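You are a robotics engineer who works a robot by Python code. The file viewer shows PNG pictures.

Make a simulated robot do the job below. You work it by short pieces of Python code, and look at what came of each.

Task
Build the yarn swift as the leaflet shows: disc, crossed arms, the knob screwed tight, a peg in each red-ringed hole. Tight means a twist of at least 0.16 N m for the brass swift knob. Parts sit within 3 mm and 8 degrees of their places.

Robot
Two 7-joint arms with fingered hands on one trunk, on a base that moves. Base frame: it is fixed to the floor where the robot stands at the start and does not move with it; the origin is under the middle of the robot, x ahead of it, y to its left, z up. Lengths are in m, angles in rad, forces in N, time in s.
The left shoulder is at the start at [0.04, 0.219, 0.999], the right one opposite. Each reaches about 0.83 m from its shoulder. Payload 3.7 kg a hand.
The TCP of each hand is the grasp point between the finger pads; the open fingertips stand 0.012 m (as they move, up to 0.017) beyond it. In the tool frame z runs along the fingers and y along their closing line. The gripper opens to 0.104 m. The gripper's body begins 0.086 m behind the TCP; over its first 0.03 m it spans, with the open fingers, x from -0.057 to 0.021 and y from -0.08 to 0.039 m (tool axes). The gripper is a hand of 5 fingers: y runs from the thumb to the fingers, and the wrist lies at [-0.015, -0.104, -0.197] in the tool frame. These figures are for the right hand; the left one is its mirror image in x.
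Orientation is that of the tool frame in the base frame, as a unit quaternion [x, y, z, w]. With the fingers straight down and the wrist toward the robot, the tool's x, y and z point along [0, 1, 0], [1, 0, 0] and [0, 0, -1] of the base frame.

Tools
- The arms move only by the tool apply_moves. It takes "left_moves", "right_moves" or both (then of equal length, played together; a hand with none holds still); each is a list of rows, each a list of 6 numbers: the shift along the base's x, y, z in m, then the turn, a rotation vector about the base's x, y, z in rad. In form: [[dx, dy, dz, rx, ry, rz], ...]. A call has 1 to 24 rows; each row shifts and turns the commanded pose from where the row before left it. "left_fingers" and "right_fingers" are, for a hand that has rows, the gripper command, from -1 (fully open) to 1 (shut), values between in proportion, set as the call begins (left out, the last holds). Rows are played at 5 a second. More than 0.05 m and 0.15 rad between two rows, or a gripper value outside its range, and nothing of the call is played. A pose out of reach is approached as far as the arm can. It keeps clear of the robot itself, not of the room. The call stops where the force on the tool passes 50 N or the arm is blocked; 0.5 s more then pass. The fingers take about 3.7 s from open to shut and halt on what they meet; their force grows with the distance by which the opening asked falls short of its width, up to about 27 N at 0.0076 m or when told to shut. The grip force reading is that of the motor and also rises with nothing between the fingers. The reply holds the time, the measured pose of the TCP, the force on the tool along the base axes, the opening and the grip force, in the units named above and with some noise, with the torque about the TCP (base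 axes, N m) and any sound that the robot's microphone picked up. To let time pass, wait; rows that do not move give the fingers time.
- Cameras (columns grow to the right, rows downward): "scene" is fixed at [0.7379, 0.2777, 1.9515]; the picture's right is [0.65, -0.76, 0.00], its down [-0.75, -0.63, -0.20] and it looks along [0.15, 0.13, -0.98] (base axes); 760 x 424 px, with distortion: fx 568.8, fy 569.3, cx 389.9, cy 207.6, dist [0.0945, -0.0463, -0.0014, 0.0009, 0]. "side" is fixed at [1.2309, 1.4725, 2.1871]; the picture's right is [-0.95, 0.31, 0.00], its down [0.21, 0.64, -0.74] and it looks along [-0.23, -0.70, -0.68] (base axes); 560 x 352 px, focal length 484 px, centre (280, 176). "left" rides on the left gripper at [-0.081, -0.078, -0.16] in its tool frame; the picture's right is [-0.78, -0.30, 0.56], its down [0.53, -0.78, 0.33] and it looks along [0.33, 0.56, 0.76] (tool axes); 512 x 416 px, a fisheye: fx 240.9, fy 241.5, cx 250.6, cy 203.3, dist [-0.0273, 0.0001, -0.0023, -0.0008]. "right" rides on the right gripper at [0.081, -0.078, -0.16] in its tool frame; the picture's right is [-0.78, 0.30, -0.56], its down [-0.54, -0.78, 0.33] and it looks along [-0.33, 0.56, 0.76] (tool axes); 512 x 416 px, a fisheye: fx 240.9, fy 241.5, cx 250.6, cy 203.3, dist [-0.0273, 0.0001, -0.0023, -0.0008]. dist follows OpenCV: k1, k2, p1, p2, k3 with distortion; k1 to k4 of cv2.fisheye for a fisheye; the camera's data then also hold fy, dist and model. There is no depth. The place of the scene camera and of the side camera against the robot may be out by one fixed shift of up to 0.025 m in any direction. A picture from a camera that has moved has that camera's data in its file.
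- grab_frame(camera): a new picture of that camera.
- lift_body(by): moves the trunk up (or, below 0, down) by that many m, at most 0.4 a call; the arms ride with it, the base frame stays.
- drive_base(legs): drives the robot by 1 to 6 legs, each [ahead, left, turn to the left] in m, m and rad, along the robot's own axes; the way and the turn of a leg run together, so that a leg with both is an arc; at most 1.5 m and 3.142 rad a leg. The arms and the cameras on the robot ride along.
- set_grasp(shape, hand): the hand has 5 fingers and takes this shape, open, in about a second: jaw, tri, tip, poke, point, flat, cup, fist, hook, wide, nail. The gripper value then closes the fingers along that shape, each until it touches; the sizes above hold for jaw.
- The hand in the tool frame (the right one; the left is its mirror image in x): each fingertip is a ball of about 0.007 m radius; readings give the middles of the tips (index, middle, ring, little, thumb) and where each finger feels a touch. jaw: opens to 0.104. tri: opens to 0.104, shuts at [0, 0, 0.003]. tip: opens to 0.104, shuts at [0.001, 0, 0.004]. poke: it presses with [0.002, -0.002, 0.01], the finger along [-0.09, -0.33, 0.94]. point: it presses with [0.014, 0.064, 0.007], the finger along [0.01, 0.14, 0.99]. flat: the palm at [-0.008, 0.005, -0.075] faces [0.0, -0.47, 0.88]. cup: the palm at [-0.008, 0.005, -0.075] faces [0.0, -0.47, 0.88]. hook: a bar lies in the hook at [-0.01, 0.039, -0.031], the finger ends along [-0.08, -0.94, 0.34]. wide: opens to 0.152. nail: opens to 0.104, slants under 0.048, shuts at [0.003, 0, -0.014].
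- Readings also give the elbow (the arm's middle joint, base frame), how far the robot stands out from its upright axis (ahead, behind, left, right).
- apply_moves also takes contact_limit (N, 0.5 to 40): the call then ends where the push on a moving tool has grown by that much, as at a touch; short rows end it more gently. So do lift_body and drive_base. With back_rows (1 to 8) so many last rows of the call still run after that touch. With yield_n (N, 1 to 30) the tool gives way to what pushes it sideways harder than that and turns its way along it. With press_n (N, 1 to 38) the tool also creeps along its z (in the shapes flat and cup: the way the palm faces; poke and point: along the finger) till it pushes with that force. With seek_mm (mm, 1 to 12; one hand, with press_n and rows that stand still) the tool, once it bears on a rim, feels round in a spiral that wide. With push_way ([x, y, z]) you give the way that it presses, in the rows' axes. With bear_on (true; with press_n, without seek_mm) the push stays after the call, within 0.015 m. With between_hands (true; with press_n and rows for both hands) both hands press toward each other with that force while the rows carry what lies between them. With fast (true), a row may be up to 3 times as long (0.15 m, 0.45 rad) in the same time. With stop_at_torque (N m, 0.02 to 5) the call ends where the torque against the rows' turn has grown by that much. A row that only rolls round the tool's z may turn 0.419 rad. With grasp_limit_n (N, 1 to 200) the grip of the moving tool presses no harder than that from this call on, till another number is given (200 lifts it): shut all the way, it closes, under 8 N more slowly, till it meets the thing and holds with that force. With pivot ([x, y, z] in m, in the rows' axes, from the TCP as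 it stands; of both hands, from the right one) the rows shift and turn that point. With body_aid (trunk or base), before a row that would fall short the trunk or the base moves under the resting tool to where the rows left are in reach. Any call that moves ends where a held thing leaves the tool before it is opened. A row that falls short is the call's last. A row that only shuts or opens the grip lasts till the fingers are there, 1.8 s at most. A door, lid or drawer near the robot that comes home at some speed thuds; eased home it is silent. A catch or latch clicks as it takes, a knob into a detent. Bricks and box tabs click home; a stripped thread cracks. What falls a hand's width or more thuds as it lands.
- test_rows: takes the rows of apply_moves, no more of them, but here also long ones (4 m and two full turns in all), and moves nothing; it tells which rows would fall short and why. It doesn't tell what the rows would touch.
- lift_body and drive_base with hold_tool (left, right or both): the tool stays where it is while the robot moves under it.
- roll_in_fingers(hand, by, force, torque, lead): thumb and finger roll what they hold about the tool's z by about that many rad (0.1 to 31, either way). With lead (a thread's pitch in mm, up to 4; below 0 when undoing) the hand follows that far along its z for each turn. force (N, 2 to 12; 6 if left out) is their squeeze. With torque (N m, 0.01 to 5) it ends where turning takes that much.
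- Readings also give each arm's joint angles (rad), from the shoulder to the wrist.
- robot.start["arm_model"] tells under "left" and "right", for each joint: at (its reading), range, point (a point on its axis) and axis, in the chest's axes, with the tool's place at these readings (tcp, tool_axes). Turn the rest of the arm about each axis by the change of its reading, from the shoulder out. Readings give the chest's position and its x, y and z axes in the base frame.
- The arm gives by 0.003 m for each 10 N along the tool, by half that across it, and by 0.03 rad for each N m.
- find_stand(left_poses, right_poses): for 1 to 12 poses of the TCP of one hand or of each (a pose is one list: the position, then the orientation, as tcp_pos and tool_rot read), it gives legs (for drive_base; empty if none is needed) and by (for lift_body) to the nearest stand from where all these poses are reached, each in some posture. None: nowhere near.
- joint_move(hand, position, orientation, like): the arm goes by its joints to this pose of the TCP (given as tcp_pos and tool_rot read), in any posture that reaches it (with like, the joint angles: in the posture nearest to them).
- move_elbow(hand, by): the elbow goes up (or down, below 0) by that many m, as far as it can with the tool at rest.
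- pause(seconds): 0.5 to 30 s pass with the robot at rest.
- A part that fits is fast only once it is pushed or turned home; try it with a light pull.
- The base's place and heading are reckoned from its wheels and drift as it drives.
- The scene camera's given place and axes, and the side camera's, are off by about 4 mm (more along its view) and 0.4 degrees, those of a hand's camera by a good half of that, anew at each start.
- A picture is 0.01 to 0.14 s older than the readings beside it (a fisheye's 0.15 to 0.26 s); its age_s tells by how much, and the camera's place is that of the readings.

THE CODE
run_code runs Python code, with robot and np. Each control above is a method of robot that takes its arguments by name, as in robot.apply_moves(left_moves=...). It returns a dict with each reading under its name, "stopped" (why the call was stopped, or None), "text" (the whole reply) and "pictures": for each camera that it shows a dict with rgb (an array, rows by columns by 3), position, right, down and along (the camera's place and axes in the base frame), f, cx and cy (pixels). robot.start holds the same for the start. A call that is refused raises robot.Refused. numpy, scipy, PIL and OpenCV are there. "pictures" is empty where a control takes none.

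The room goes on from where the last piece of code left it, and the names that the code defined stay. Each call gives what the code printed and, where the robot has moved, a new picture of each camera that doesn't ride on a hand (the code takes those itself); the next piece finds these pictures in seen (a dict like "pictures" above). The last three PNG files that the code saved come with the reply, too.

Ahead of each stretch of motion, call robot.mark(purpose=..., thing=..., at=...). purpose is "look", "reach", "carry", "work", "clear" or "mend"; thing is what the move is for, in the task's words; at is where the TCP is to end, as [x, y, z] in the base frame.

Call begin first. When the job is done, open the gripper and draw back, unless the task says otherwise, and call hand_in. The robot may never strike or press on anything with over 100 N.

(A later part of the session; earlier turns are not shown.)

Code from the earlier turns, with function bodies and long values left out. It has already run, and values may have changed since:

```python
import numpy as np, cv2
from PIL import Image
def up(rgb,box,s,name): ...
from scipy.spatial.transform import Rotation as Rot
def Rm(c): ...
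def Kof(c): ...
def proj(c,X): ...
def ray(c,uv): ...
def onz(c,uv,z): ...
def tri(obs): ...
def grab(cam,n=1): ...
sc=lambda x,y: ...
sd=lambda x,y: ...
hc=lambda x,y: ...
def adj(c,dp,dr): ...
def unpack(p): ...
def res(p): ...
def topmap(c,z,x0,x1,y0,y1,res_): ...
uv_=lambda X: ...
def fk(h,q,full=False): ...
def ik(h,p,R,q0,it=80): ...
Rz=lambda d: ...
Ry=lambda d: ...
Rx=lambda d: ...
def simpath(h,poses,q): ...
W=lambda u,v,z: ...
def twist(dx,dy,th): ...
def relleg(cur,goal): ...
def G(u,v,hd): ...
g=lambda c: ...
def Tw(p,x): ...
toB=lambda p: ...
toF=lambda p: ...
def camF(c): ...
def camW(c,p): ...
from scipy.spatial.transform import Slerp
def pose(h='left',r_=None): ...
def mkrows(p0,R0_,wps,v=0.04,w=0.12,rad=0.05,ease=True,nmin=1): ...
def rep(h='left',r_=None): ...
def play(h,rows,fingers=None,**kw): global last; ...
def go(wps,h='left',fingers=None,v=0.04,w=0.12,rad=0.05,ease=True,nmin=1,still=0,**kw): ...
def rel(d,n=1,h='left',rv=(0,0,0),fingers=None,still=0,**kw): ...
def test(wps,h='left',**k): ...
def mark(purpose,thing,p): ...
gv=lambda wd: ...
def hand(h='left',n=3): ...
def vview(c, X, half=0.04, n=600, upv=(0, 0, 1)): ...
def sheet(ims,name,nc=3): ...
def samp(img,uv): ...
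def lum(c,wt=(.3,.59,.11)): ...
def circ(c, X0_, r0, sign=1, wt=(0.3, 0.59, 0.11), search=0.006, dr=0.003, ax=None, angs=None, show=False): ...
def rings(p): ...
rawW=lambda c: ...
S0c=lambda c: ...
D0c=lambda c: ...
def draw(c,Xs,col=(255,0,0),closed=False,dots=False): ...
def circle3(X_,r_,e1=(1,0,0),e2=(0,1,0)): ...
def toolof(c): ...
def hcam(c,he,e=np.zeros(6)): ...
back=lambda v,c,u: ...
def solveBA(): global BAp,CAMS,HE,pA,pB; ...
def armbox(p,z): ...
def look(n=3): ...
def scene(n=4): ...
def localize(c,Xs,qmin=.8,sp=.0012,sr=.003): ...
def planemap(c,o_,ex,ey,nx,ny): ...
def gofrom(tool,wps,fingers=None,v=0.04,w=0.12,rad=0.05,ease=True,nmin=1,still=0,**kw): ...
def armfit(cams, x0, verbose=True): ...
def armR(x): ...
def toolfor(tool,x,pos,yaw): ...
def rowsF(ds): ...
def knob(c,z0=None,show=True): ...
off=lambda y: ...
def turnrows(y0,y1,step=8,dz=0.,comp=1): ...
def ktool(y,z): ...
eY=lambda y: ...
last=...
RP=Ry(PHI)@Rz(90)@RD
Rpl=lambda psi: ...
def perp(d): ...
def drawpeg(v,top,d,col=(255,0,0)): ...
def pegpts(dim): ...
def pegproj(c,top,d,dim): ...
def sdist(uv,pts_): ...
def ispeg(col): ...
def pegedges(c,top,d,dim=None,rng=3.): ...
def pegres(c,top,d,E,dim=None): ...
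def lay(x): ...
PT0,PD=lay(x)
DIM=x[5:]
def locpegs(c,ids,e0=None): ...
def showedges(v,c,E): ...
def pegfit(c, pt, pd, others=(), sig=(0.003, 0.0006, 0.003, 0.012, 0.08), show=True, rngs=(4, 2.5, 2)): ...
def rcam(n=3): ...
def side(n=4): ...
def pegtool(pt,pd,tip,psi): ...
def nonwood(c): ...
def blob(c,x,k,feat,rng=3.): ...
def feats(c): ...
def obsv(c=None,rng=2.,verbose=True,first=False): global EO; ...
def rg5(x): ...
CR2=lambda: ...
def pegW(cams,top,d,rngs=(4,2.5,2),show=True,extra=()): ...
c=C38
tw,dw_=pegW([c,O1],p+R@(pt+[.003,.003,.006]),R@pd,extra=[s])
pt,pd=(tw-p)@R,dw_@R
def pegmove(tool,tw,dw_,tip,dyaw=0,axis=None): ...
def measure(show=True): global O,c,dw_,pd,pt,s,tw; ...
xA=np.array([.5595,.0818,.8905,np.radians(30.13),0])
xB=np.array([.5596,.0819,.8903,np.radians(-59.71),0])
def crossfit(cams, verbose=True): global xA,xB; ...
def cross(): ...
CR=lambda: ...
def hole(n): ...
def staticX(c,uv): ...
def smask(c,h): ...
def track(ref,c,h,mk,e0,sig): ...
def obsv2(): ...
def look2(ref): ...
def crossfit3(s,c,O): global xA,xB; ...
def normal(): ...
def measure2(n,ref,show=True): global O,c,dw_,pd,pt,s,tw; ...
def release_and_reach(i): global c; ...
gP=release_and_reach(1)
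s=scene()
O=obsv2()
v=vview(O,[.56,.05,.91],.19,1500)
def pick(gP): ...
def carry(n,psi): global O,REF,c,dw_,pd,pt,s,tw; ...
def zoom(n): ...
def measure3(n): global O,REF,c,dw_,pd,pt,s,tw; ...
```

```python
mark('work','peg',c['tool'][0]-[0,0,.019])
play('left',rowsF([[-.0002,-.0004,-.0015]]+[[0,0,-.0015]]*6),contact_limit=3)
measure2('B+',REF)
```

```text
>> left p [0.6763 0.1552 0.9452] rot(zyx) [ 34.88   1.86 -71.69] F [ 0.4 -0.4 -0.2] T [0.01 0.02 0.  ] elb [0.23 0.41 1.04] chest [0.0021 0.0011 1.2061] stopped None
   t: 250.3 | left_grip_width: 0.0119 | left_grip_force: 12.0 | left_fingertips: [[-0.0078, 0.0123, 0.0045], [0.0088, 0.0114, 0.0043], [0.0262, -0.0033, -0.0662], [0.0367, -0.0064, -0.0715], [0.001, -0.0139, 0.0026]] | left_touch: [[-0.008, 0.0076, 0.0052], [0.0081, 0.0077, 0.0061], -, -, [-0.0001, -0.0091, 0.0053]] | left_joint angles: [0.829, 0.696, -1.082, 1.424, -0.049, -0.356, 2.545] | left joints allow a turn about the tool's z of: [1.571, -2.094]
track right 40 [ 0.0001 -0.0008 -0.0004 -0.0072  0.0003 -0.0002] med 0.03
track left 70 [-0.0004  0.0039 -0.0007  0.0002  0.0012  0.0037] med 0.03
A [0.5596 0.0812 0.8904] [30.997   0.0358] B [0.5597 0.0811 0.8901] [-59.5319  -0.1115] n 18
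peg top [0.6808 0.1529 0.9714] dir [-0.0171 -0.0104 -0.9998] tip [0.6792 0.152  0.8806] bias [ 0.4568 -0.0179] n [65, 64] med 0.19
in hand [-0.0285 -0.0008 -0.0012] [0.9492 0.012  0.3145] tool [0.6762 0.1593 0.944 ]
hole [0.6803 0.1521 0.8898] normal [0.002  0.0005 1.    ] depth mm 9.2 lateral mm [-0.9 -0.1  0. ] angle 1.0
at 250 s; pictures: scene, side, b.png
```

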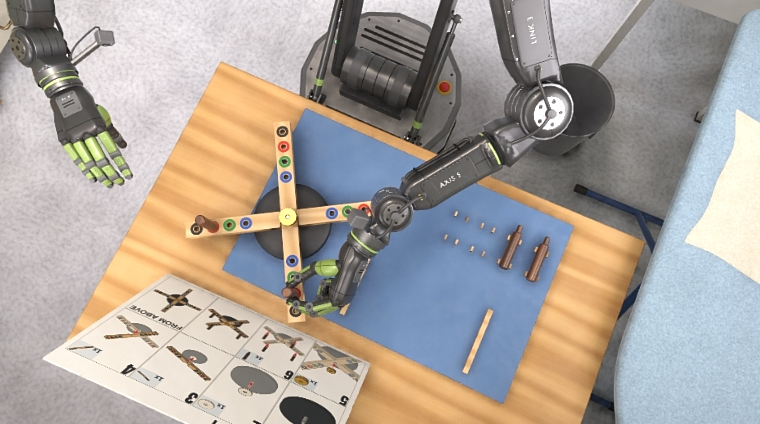

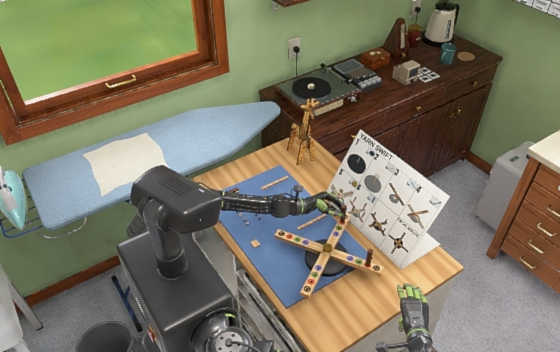

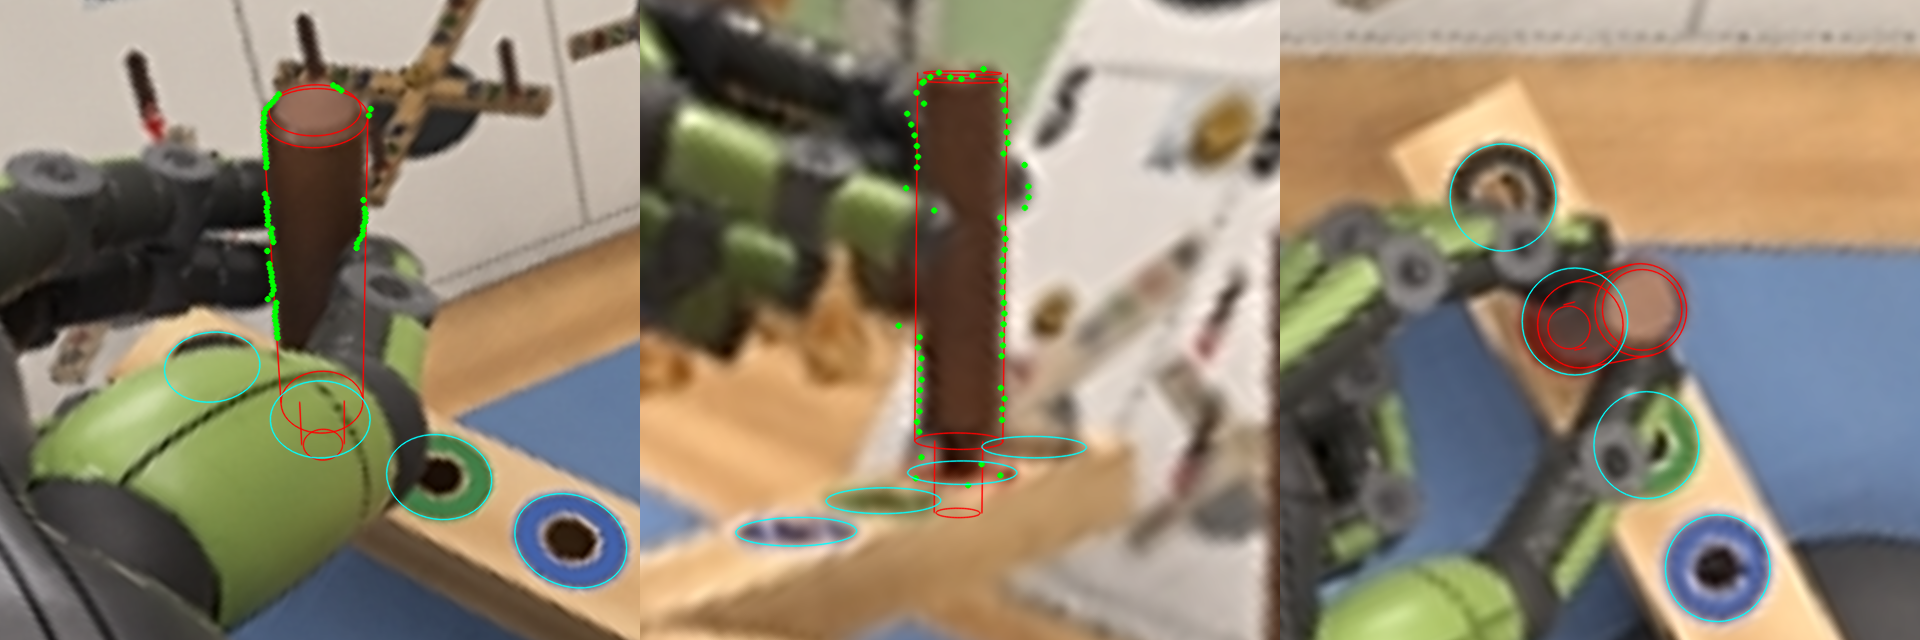

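```python
play('left',rowsF([[0,0,-.002]]*4),contact_limit=3)
measure2('B+',REF)
assert (tw-hole('B+'))@normal()<.0765
gP=release_and_reach(2);gP[1]-=.001
def review(ns):
    global s,O
    s=scene();O=obsv2();crossfit3(s,None,O);v=vview(O,[.56,.05,.91],.19,1500)
    for n in ns:drawpeg(v,hole(n)+.0745*normal(),-normal())
    Image.fromarray(v['rgb'][350:1150]).save('a.png')
review(['A-','B+'])
```

```text
>> left p [0.6761 0.1567 0.938 ] rot(zyx) [ 34.88   1.86 -71.69] F [ 0.3 -0.6 -0.3] T [ 0.05 -0.01  0.04] elb [0.23 0.41 1.04] chest [0.0021 0.0011 1.2061] stopped None
   t: 251.5 | left_grip_width: 0.0119 | left_grip_force: 12.8 | left_fingertips: [[-0.0078, 0.0123, 0.0045], [0.0088, 0.0114, 0.0043], [0.0262, -0.0033, -0.0662], [0.0367, -0.0064, -0.0715], [0.001, -0.0139, 0.0026]] | left_touch: [[-0.0077, 0.0075, 0.0047], [0.0081, 0.0078, 0.0056], -, -, [-0.001, -0.009, 0.0047]] | left_joint angles: [0.806, 0.686, -1.065, 1.408, -0.07, -0.342, 2.545] | left joints allow a turn about the tool's z of: [1.396, -2.094]
track right 40 [-0.0001 -0.0008 -0.0005 -0.0072  0.0002 -0.0006] med 0.03
track left 70 [-0.0002  0.0032 -0.0011  0.0006  0.0014  0.003 ] med 0.03
A [0.5596 0.0812 0.8905] [30.9917  0.0611] B [0.5596 0.0811 0.8902] [-59.4987  -0.2005] n 19
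peg top [0.6816 0.153  0.9638] dir [-0.0307 -0.0081 -0.9995] tip [0.6788 0.1523 0.8731] bias [ 0.4526 -0.05  ] n [86, 64] med 0.19
in hand [-0.0285 -0.0005 -0.0007] [0.9522 0.0028 0.3054] tool [0.6765 0.1596 0.9366]
hole [0.6803 0.1522 0.8897] normal [0.0035 0.0009 1.    ] depth mm 16.6 lateral mm [-1.   0.3  0. ] angle 1.6
>> left p [0.6762 0.1569 0.9381] rot(zyx) [ 34.88   1.86 -71.69] F [ 0.7 -0.2 -0.5] T [ 0.02 -0.01  0.  ] elb [0.23 0.41 1.04] chest [0.0021 0.0011 1.2061] stopped None
   t: 253.2 | left_mean force: [0.01, -0.11, 0.02] | left_grip_width: 0.0409 | left_grip_force: 0.0 | left_fingertips: [[-0.0087, 0.0283, 0.0035], [0.009, 0.0281, 0.0036], [0.0249, -0.0068, -0.0555], [0.0363, -0.0085, -0.0631], [-0.0008, -0.0285, 0.003]] | left_joint angles: [0.806, 0.686, -1.065, 1.408, -0.07, -0.342, 2.545] | left joints allow a turn about the tool's z of: [1.396, -2.094]
every row is in reach
>> left p [0.4415 0.4853 0.89  ] rot(zyx) [90.05  0.05 14.98] F [0.5 1.1 0.3] T [ 0.   -0.02  0.01] elb [0.21 0.48 1.16] chest [0.0012 0.0024 1.2079] stopped None
   t: 257.6 | left_grip_width: 0.0409 | left_grip_force: 0.1 | left_fingertips: [[-0.0087, 0.0283, 0.0035], [0.009, 0.0281, 0.0036], [0.0248, -0.0069, -0.055], [0.0359, -0.0089, -0.0619], [-0.0008, -0.0285, 0.003]] | left_joint angles: [1.272, 1.042, -1.534, 1.466, 0.949, -1.824, 1.92] | left joints allow a turn about the tool's z of: [3.142, -1.222]
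locpegs [ 0.003   0.002  -0.0029  0.0003  0.0019  0.0028] 254 0.2581014777119037
[0.4443 0.487  0.887 ] [0.4473 0.4869 0.8615]
track right 39 [ 0.0006 -0.001  -0.0003 -0.0073  0.0004  0.0015] med 0.06
A [0.5597 0.0812 0.8905] [30.9288  0.0149] B [0.5597 0.0812 0.8899] [-59.6747  -0.3233] n 20
at 258 s; pictures: scene, side, b.png, a.png
```

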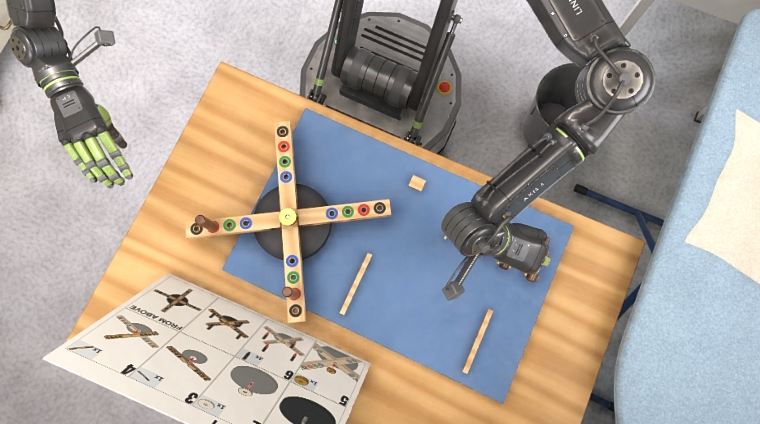

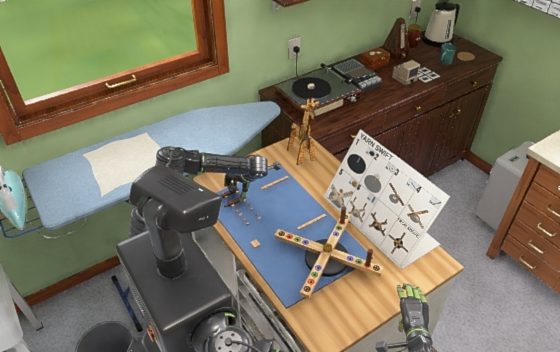

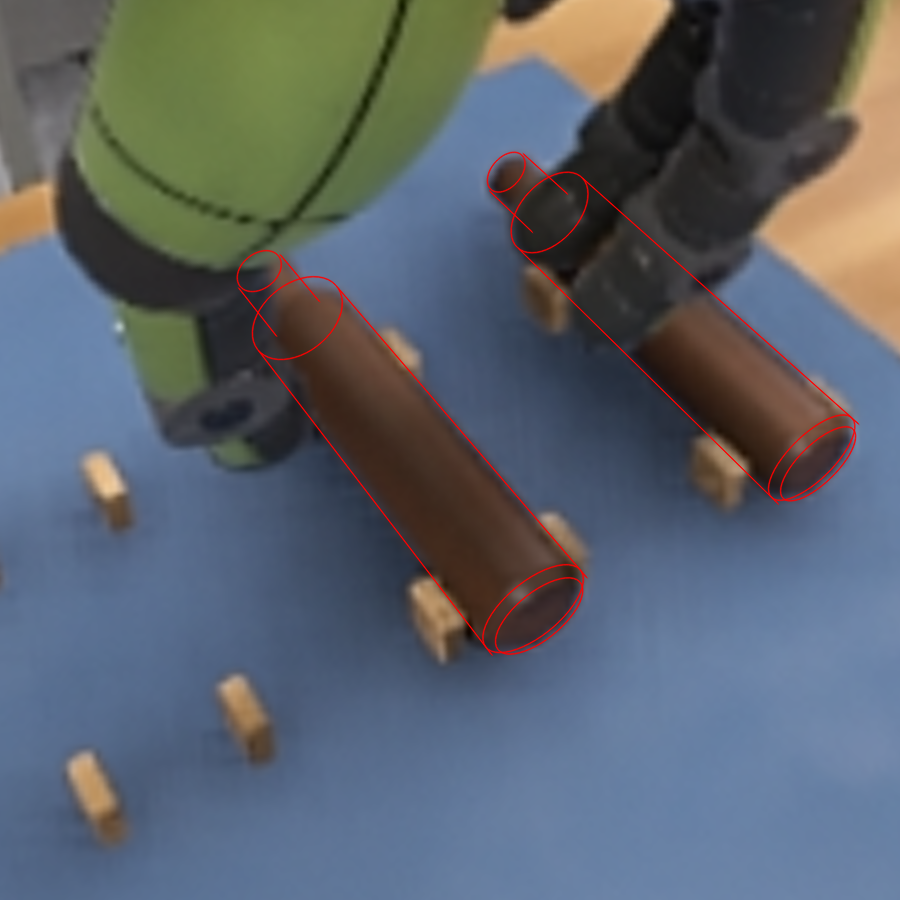

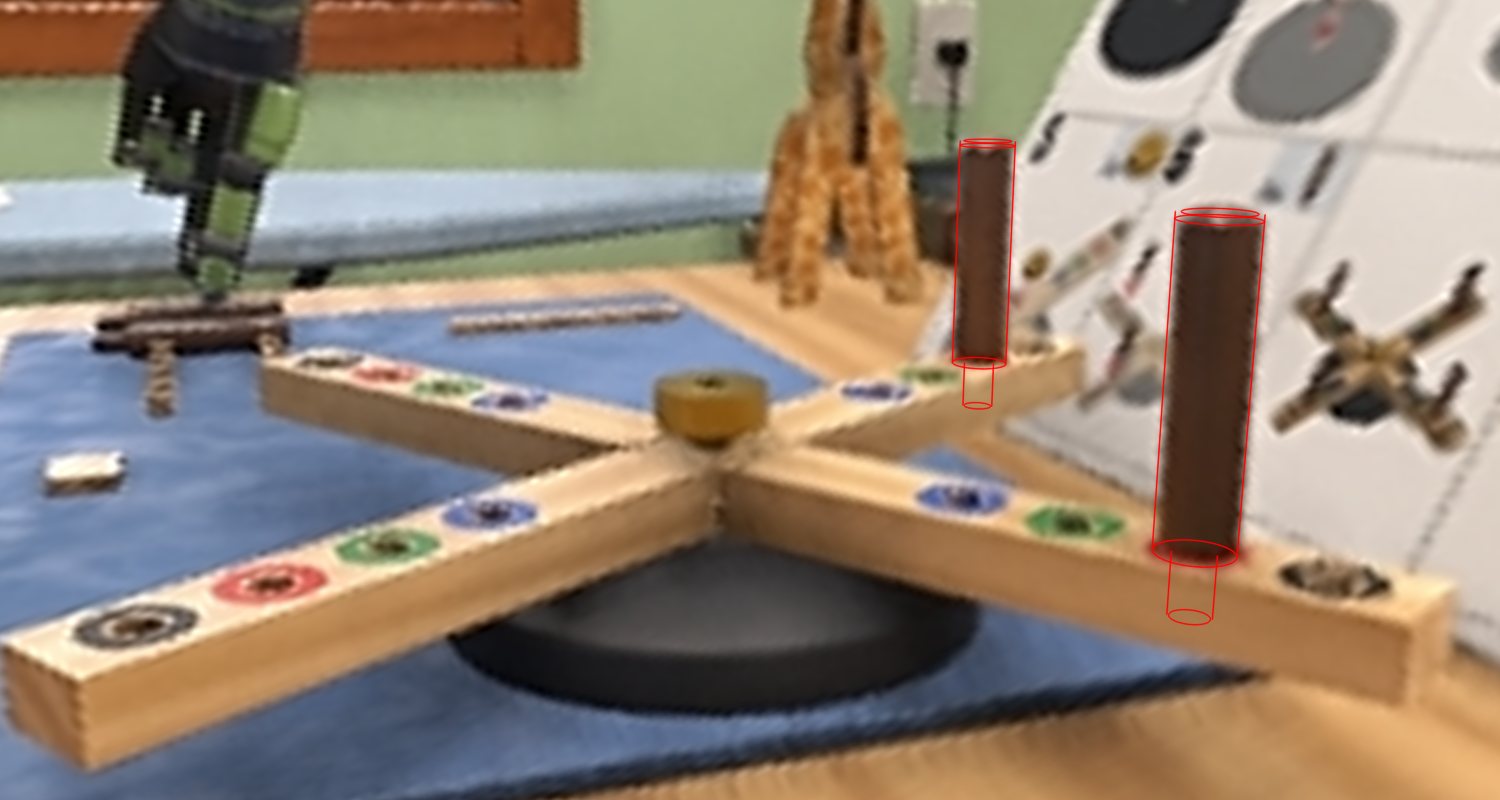

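```python
def carry(n,psi):
    global pt,pd,c,s,O,tw,dw_,REF
    T=last['left_touch'];assert 0.006<last['left_grip_width']<0.017 and all(T[k] for k in(0,4))
    pt=np.array([-.029,(T[0][1]+T[4][1])/2-.0016,-.001]);pd=np.array([.947,.025,.32]);pd/=np.linalg.norm(pd);h_=hole(n)-[0,.003,-.0015]
    p,R=pose();w2=pegtool(pt,pd,h_+[0,0,.055],psi);w3=pegtool(pt,pd,h_+[0,0,.011],psi);sl=Slerp([0,1],Rot.from_matrix([RP,w2[1]]))
    wp=[(p+[0,0,.045],R),(np.r_[(.8*p+.2*w2[0])[:2],.985],sl(.25).as_matrix()),w2,w3]
    t=robot.test_rows(left_moves=mkrows(p,R,wp,ease=False,v=.05,w=.2))['text'];print(t.split('\n')[0]);assert 'every row' in t
    mark('carry','peg',w3[0]-[0,0,.028]);go(wp,v=.03,w=.115,rad=.05,still=1)
    measure3(n)
pick(gP)
carry('B-',-65)
```

```text
>> left p [0.4468 0.4841 0.8628] rot(zyx) [90.05  0.05 14.98] F [ 0.4  0.3 -1.2] T [0.01 0.01 0.02] elb [0.22 0.48 1.14] chest [0.0014 0.0024 1.2079] stopped None
   t: 260.1 | left_grip_width: 0.0299 | left_grip_force: 0.1 | left_fingertips: [[-0.0081, 0.0222, 0.0042], [0.009, 0.0216, 0.0047], [0.0248, -0.0069, -0.055], [0.0359, -0.0089, -0.0619], [-0.0009, -0.0228, 0.0023]] | left_joint angles: [1.223, 1.004, -1.539, 1.405, 0.932, -1.77, 1.929] | left joints allow a turn about the tool's z of: [2.967, -1.222]
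locpegs [ 0.0033  0.0012 -0.0005  0.0003  0.0025  0.0012] 196 0.2746486996763764
[0.4496 0.4858 0.8618]
>> left p [0.4468 0.4846 0.8634] rot(zyx) [90.05  0.05 14.98] F [-0.9  1.4  1.7] T [0.01 0.02 0.01] elb [0.22 0.48 1.14] chest [0.0012 0.0023 1.2079] stopped None
   t: 261.8 | left_mean force: [0.28, -0.41, 0.3] | left_grip_width: 0.0104 | left_grip_force: 11.9 | left_fingertips: [[-0.0081, 0.0108, 0.0055], [0.0097, 0.0106, 0.004], [0.0253, -0.0072, -0.0614], [0.0362, -0.0068, -0.0666], [0.0002, -0.0167, 0.0031]] | left_touch: [[-0.009, 0.0056, 0.0051], [0.0092, 0.0053, 0.0068], -, -, [-0.0016, -0.0115, 0.005]] | left_joint angles: [1.225, 1.005, -1.538, 1.405, 0.932, -1.772, 1.929] | left joints allow a turn about the tool's z of: [2.967, -1.222]
every row is in reach
>> left p [0.4369 0.0172 0.9667] rot(zyx) [ 25.04   1.39 -71.28] F [-1.   0.6 -0.2] T [-0.03  0.01 -0.01] elb [0.18 0.43 1.02] chest [0.0023 0.0015 1.2064] stopped None
   t: 267.7 | left_grip_width: 0.0105 | left_grip_force: 12.0 | left_fingertips: [[-0.0082, 0.0106, 0.0044], [0.0097, 0.0106, 0.004], [0.0252, -0.0049, -0.0659], [0.0362, -0.006, -0.071], [0.0002, -0.0167, 0.0031]] | left_touch: [[-0.0081, 0.0056, 0.0041], [0.0075, 0.0056, 0.0058], -, -, [-0.0017, -0.0106, 0.005]] | left_joint angles: [0.616, 0.789, -1.29, 2.255, -0.386, -0.934, 2.676] | left joints allow a turn about the tool's z of: [0.873, -1.92]
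track right 39 [ 0.0008 -0.001  -0.001  -0.0069 -0.     -0.0007] med 0.03
A [0.5596 0.0812 0.8904] [30.941 -0.056] B [0.5597 0.0812 0.8898] [-59.6667  -0.2858] n 18
loc n 11 e [ 0.0001  0.003   0.0008 -0.004   0.0027  0.0004] rms 0.08031085410014638
peg top [0.4387 0.0123 0.9921] dir [ 0.0014 -0.0111 -0.9999] tip [0.4388 0.0113 0.9013] bias [0.4443 0.1837] n [80, 129] med 0.22
[-0.0268 -0.0029  0.0002] [0.9438 0.024  0.3298] [0.4389 0.0105 0.8905] tip-hole mm [-0.0821  0.8663 10.8229]
at 268 s; pictures: scene, side, b.png, a.png
```

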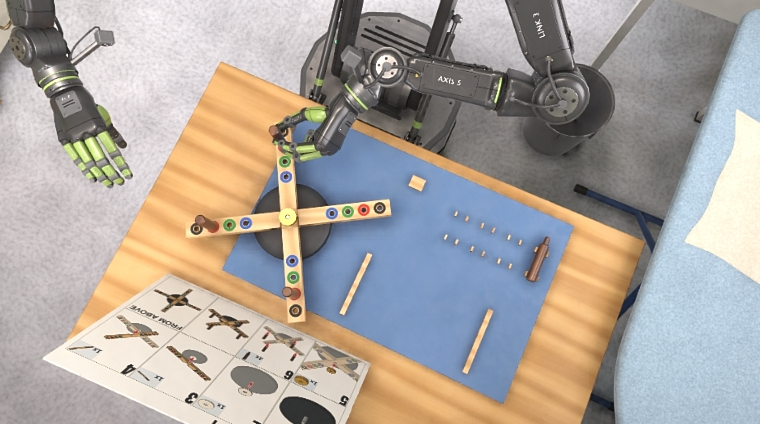

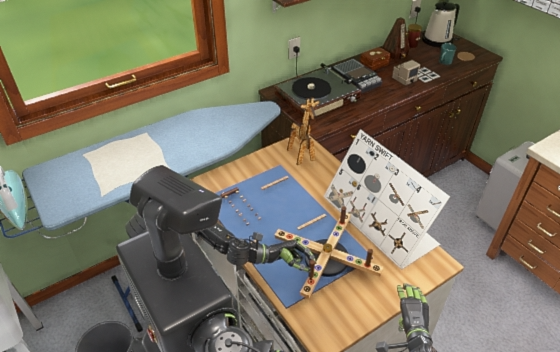

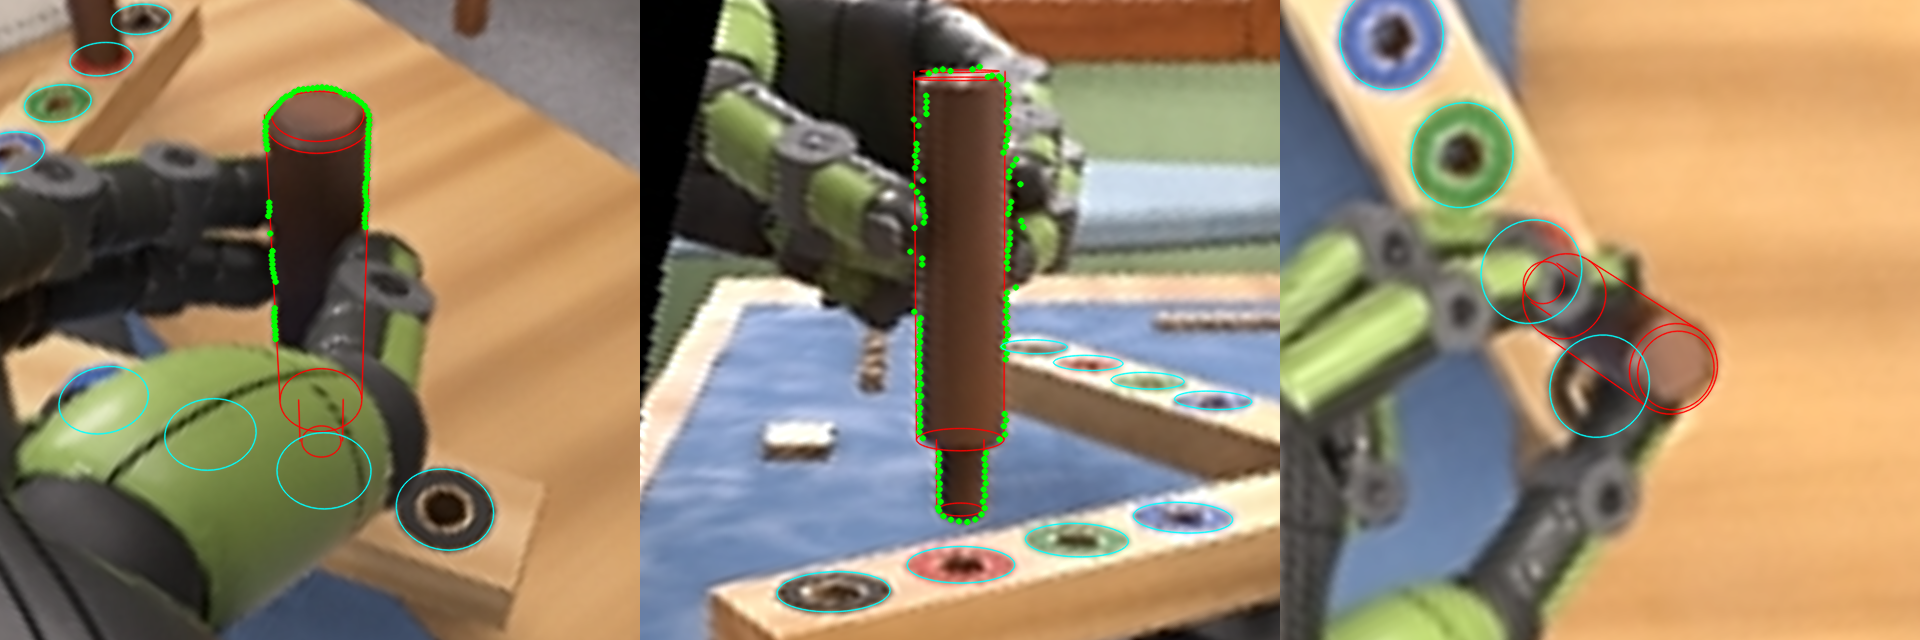

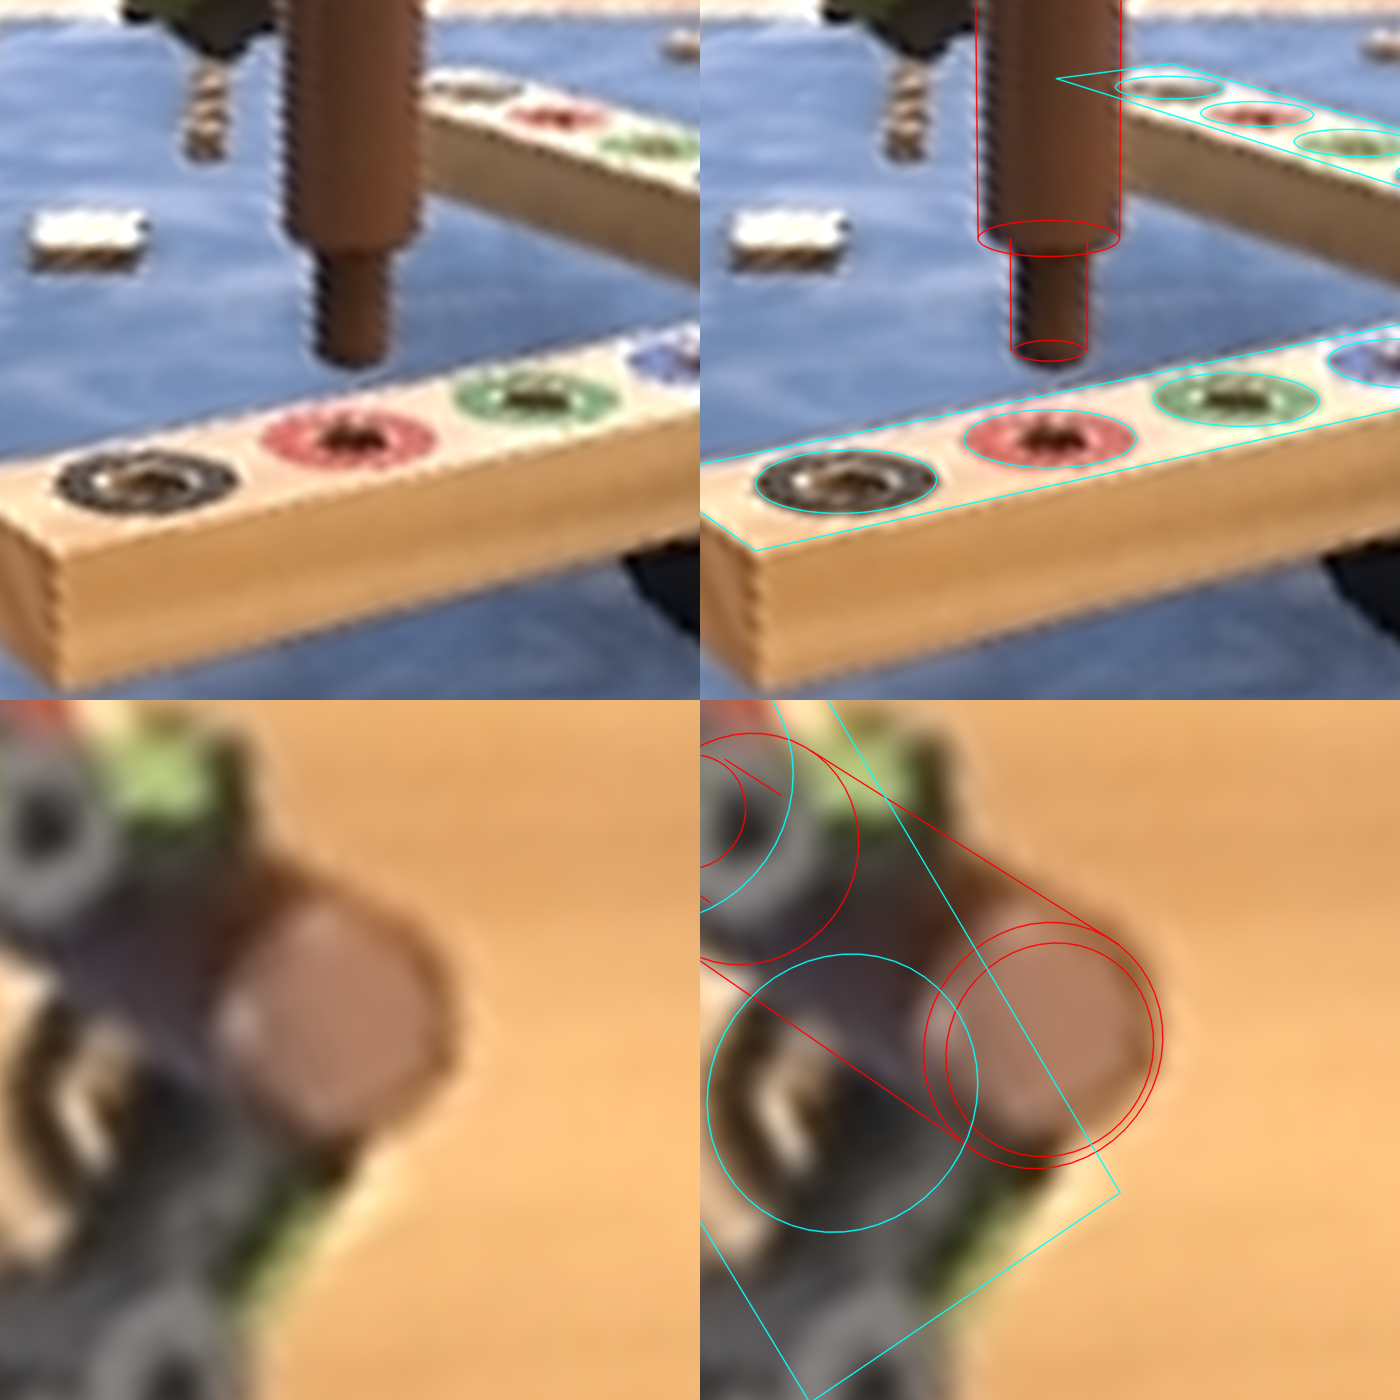

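```python
def insert(n):
    er=tw+DIM[3]*dw_-hole(n);mark('work','peg',c['tool'][0]-er-[0,0,.017])
    k=max(1,int(np.ceil(max((er[2]-.002)/.0035,np.linalg.norm(er[:2])/.002))))
    play('left',rowsF([(-er+[0,0,.002])/k]*k+[[0,0,-.0015]]*6),contact_limit=3)
    measure2(n,REF);dep=(hole(n)-(tw+DIM[3]*dw_))@normal()
    if dep>.004:
        rem=.0175-dep;play('left',rowsF([[0,0,-rem/5]]*5),contact_limit=3);measure2(n,REF)
    return (tw-hole(n))@normal()<.0765
ok=insert('B-');print(ok)
```

```text
>> left p [0.4373 0.0161 0.947 ] rot(zyx) [ 25.1    1.31 -71.25] F [-0.7 -0.1 -0.8] T [0.02 0.01 0.01] elb [0.17 0.42 1.  ] chest [0.0013 0.0001 1.2055] stopped None
   t: 269.8 | left_grip_width: 0.0105 | left_grip_force: 12.2 | left_fingertips: [[-0.0082, 0.0106, 0.0044], [0.0097, 0.0106, 0.004], [0.0252, -0.0049, -0.0659], [0.0362, -0.006, -0.071], [0.0002, -0.0167, 0.0031]] | left_touch: [[-0.0077, 0.0065, 0.004], [0.008, 0.005, 0.0061], -, -, [-0.0006, -0.0113, 0.0051]] | left_joint angles: [0.524, 0.761, -1.23, 2.21, -0.429, -0.881, 2.648] | left joints allow a turn about the tool's z of: [0.698, -2.094]
track right 39 [ 0.0009 -0.001  -0.0009 -0.007   0.0001 -0.0008] med 0.03
track left 58 [ 0.0004  0.0031  0.0022 -0.0042  0.0027 -0.0003] med 0.04
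A [0.5598 0.0813 0.89  ] [30.5482 -0.1382] B [0.5598 0.0813 0.8899] [-59.3618  -0.1832] n 26
peg top [0.4393 0.0112 0.9742] dir [-0.0083 -0.0119 -0.9999] tip [0.4385 0.0101 0.8834] bias [0.33  0.255] n [87, 122] med 0.18
in hand [-0.0271 -0.0028 -0.0001] [0.9451 0.0141 0.3263] tool [0.4375 0.0198 0.9485]
hole [0.4394 0.0099 0.8904] normal [0.0015 0.0037 1.    ] depth mm 6.9 lateral mm [-0.8  0.3  0. ] angle 0.6
>> left p [0.4392 0.0149 0.9388] rot(zyx) [ 24.94   1.27 -71.41] F [-0.6 -0.6 -0.4] T [-0.    0.05  0.02] elb [0.16 0.42 1.  ] chest [0.0012 0.0002 1.2055] stopped None
   t: 271.1 | left_grip_width: 0.0104 | left_grip_force: 11.5 | left_fingertips: [[-0.0098, 0.0106, 0.0037], [0.0097, 0.0106, 0.004], [0.0252, -0.0049, -0.0659], [0.0362, -0.006, -0.071], [0.0002, -0.0167, 0.0031]] | left_touch: [[-0.0085, 0.0052, 0.0045], [0.0079, 0.0046, 0.0065], -, -, [-0.0017, -0.0108, 0.0047]] | left_joint angles: [0.504, 0.749, -1.227, 2.18, -0.456, -0.859, 2.66] | left joints allow a turn about the tool's z of: [0.698, -2.094]
track right 39 [ 0.001  -0.0009 -0.0012 -0.0067 -0.0003 -0.0007] med 0.04
track left 54 [-0.0006  0.0046  0.0012 -0.0022  0.0036  0.0011] med 0.05
A [0.5599 0.0813 0.8903] [30.726  -0.0069] B [0.5597 0.0812 0.89  ] [-58.9476  -0.0573] n 26
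peg top [0.4406 0.0108 0.9656] dir [-0.0186 -0.0118 -0.9998] tip [0.4389 0.0097 0.8749] bias [0.4314 0.2463] n [86, 117] med 0.2
in hand [-0.0272 -0.0022  0.0003] [0.9466 0.0047 0.3224] tool [0.4382 0.0196 0.9399]
hole [0.4398 0.0089 0.8901] normal [0.0008 0.0006 1.    ] depth mm 15.3 lateral mm [-0.5  1.  -0. ] angle 1.2
True
at 271 s; pictures: scene, side, b.png
```

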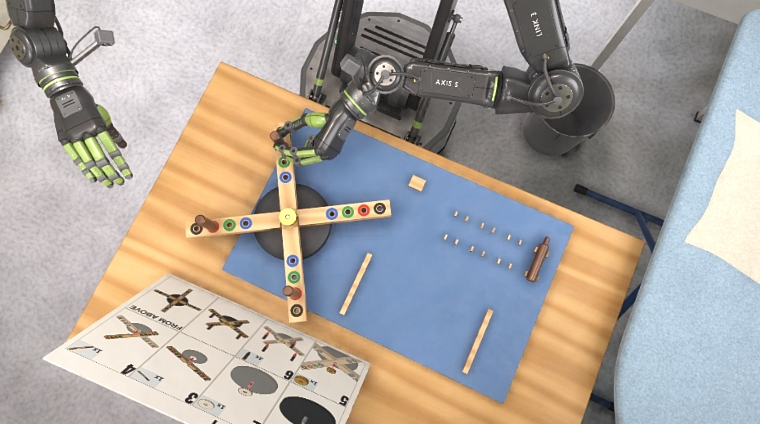

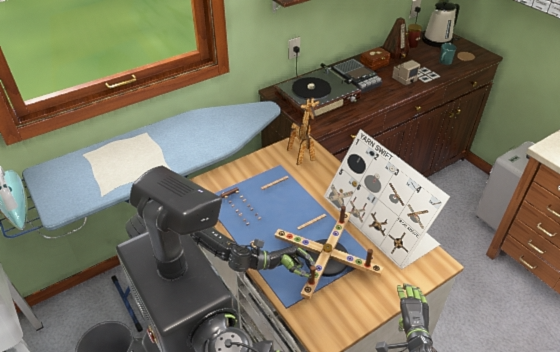

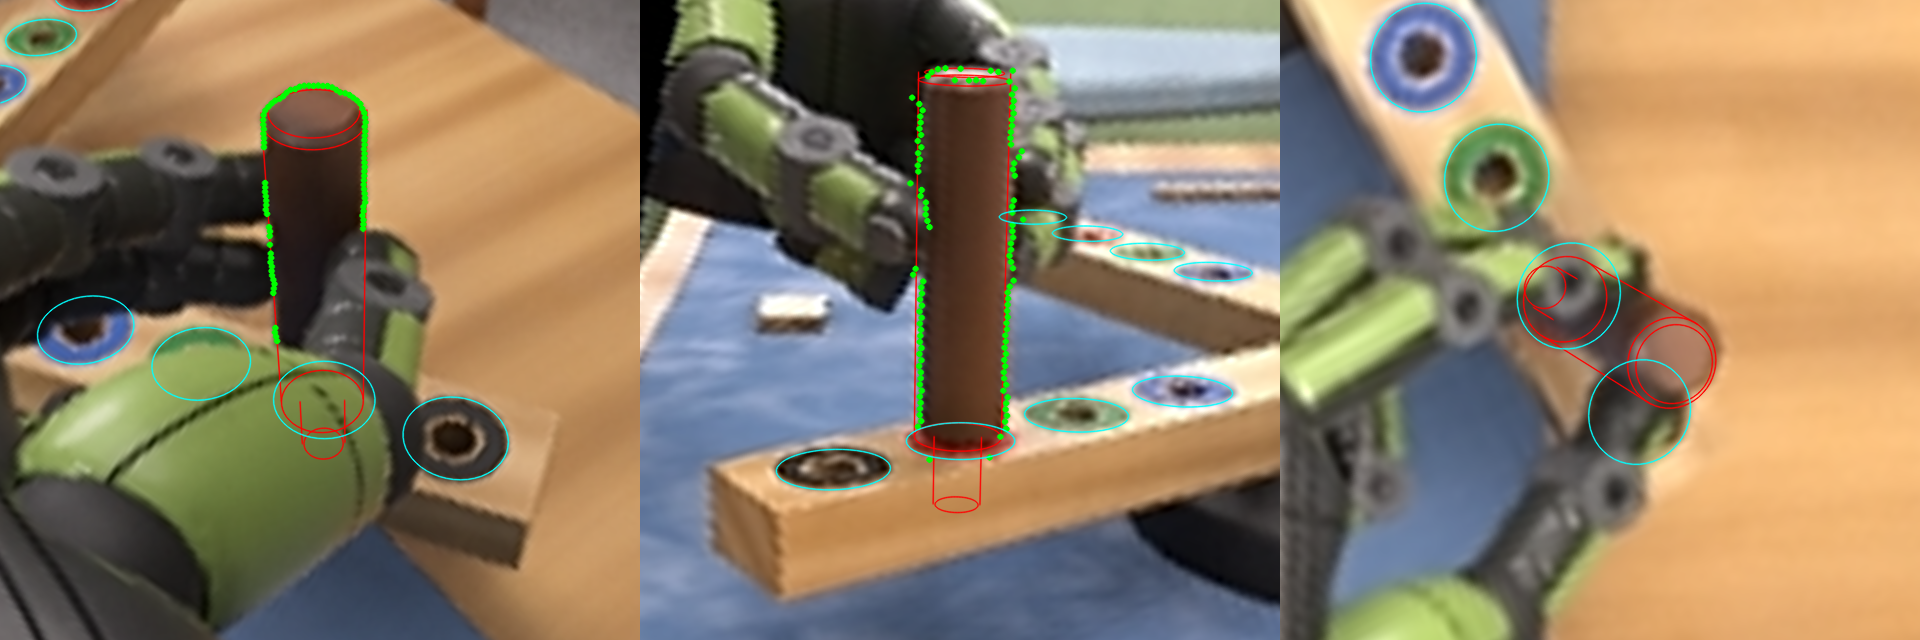

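```python
gP=release_and_reach(3);gP[1]-=.001
review(['A-','B+','B-'])
```

```text
>> left p [0.4393 0.0152 0.9389] rot(zyx) [ 24.94   1.27 -71.41] F [-0.4 -0.5  0.3] T [-0.01 -0.03 -0.02] elb [0.16 0.42 1.  ] chest [0.0014 0.0002 1.2055] stopped None
   t: 272.6 | left_mean force: [0.13, 0.19, 0.21] | left_grip_width: 0.042 | left_grip_force: 0.2 | left_fingertips: [[-0.0094, 0.028, 0.0044], [0.008, 0.0283, 0.0041], [0.0257, -0.0079, -0.0578], [0.0357, -0.0086, -0.0624], [-0.0004, -0.0291, 0.0028]] | left_joint angles: [0.504, 0.75, -1.227, 2.182, -0.457, -0.86, 2.66] | left joints allow a turn about the tool's z of: [0.698, -2.094]
every row is in reach
>> left p [0.4446 0.5426 0.8889] rot(zyx) [90.05  0.05 14.98] F [0.8 0.7 0.1] T [0.01 0.02 0.02] elb [0.19 0.49 1.13] chest [0.0015 0.0016 1.2052] stopped None
   t: 277.2 | left_grip_width: 0.042 | left_grip_force: 0.0 | left_fingertips: [[-0.0094, 0.028, 0.0044], [0.008, 0.0283, 0.0041], [0.0247, -0.007, -0.0559], [0.0357, -0.0086, -0.0624], [-0.0004, -0.0291, 0.0028]] | left_joint angles: [1.054, 1.068, -1.19, 1.34, 0.771, -1.812, 1.695] | left joints allow a turn about the tool's z of: [2.618, -1.047]
locpegs [ 0.0018  0.0011 -0.0028  0.     -0.0002  0.0013] 148 0.13523835887616542
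[0.4455 0.5446 0.8861] [0.4476 0.5417 0.8615]
track right 38 [ 0.0006 -0.0013 -0.0004 -0.0072  0.     -0.0002] med 0.07
A [0.56   0.0814 0.8905] [30.6455  0.0228] B [0.56   0.0815 0.8901] [-58.9405  -0.1412] n 18
at 277 s; pictures: scene, side, b.png, a.png
```

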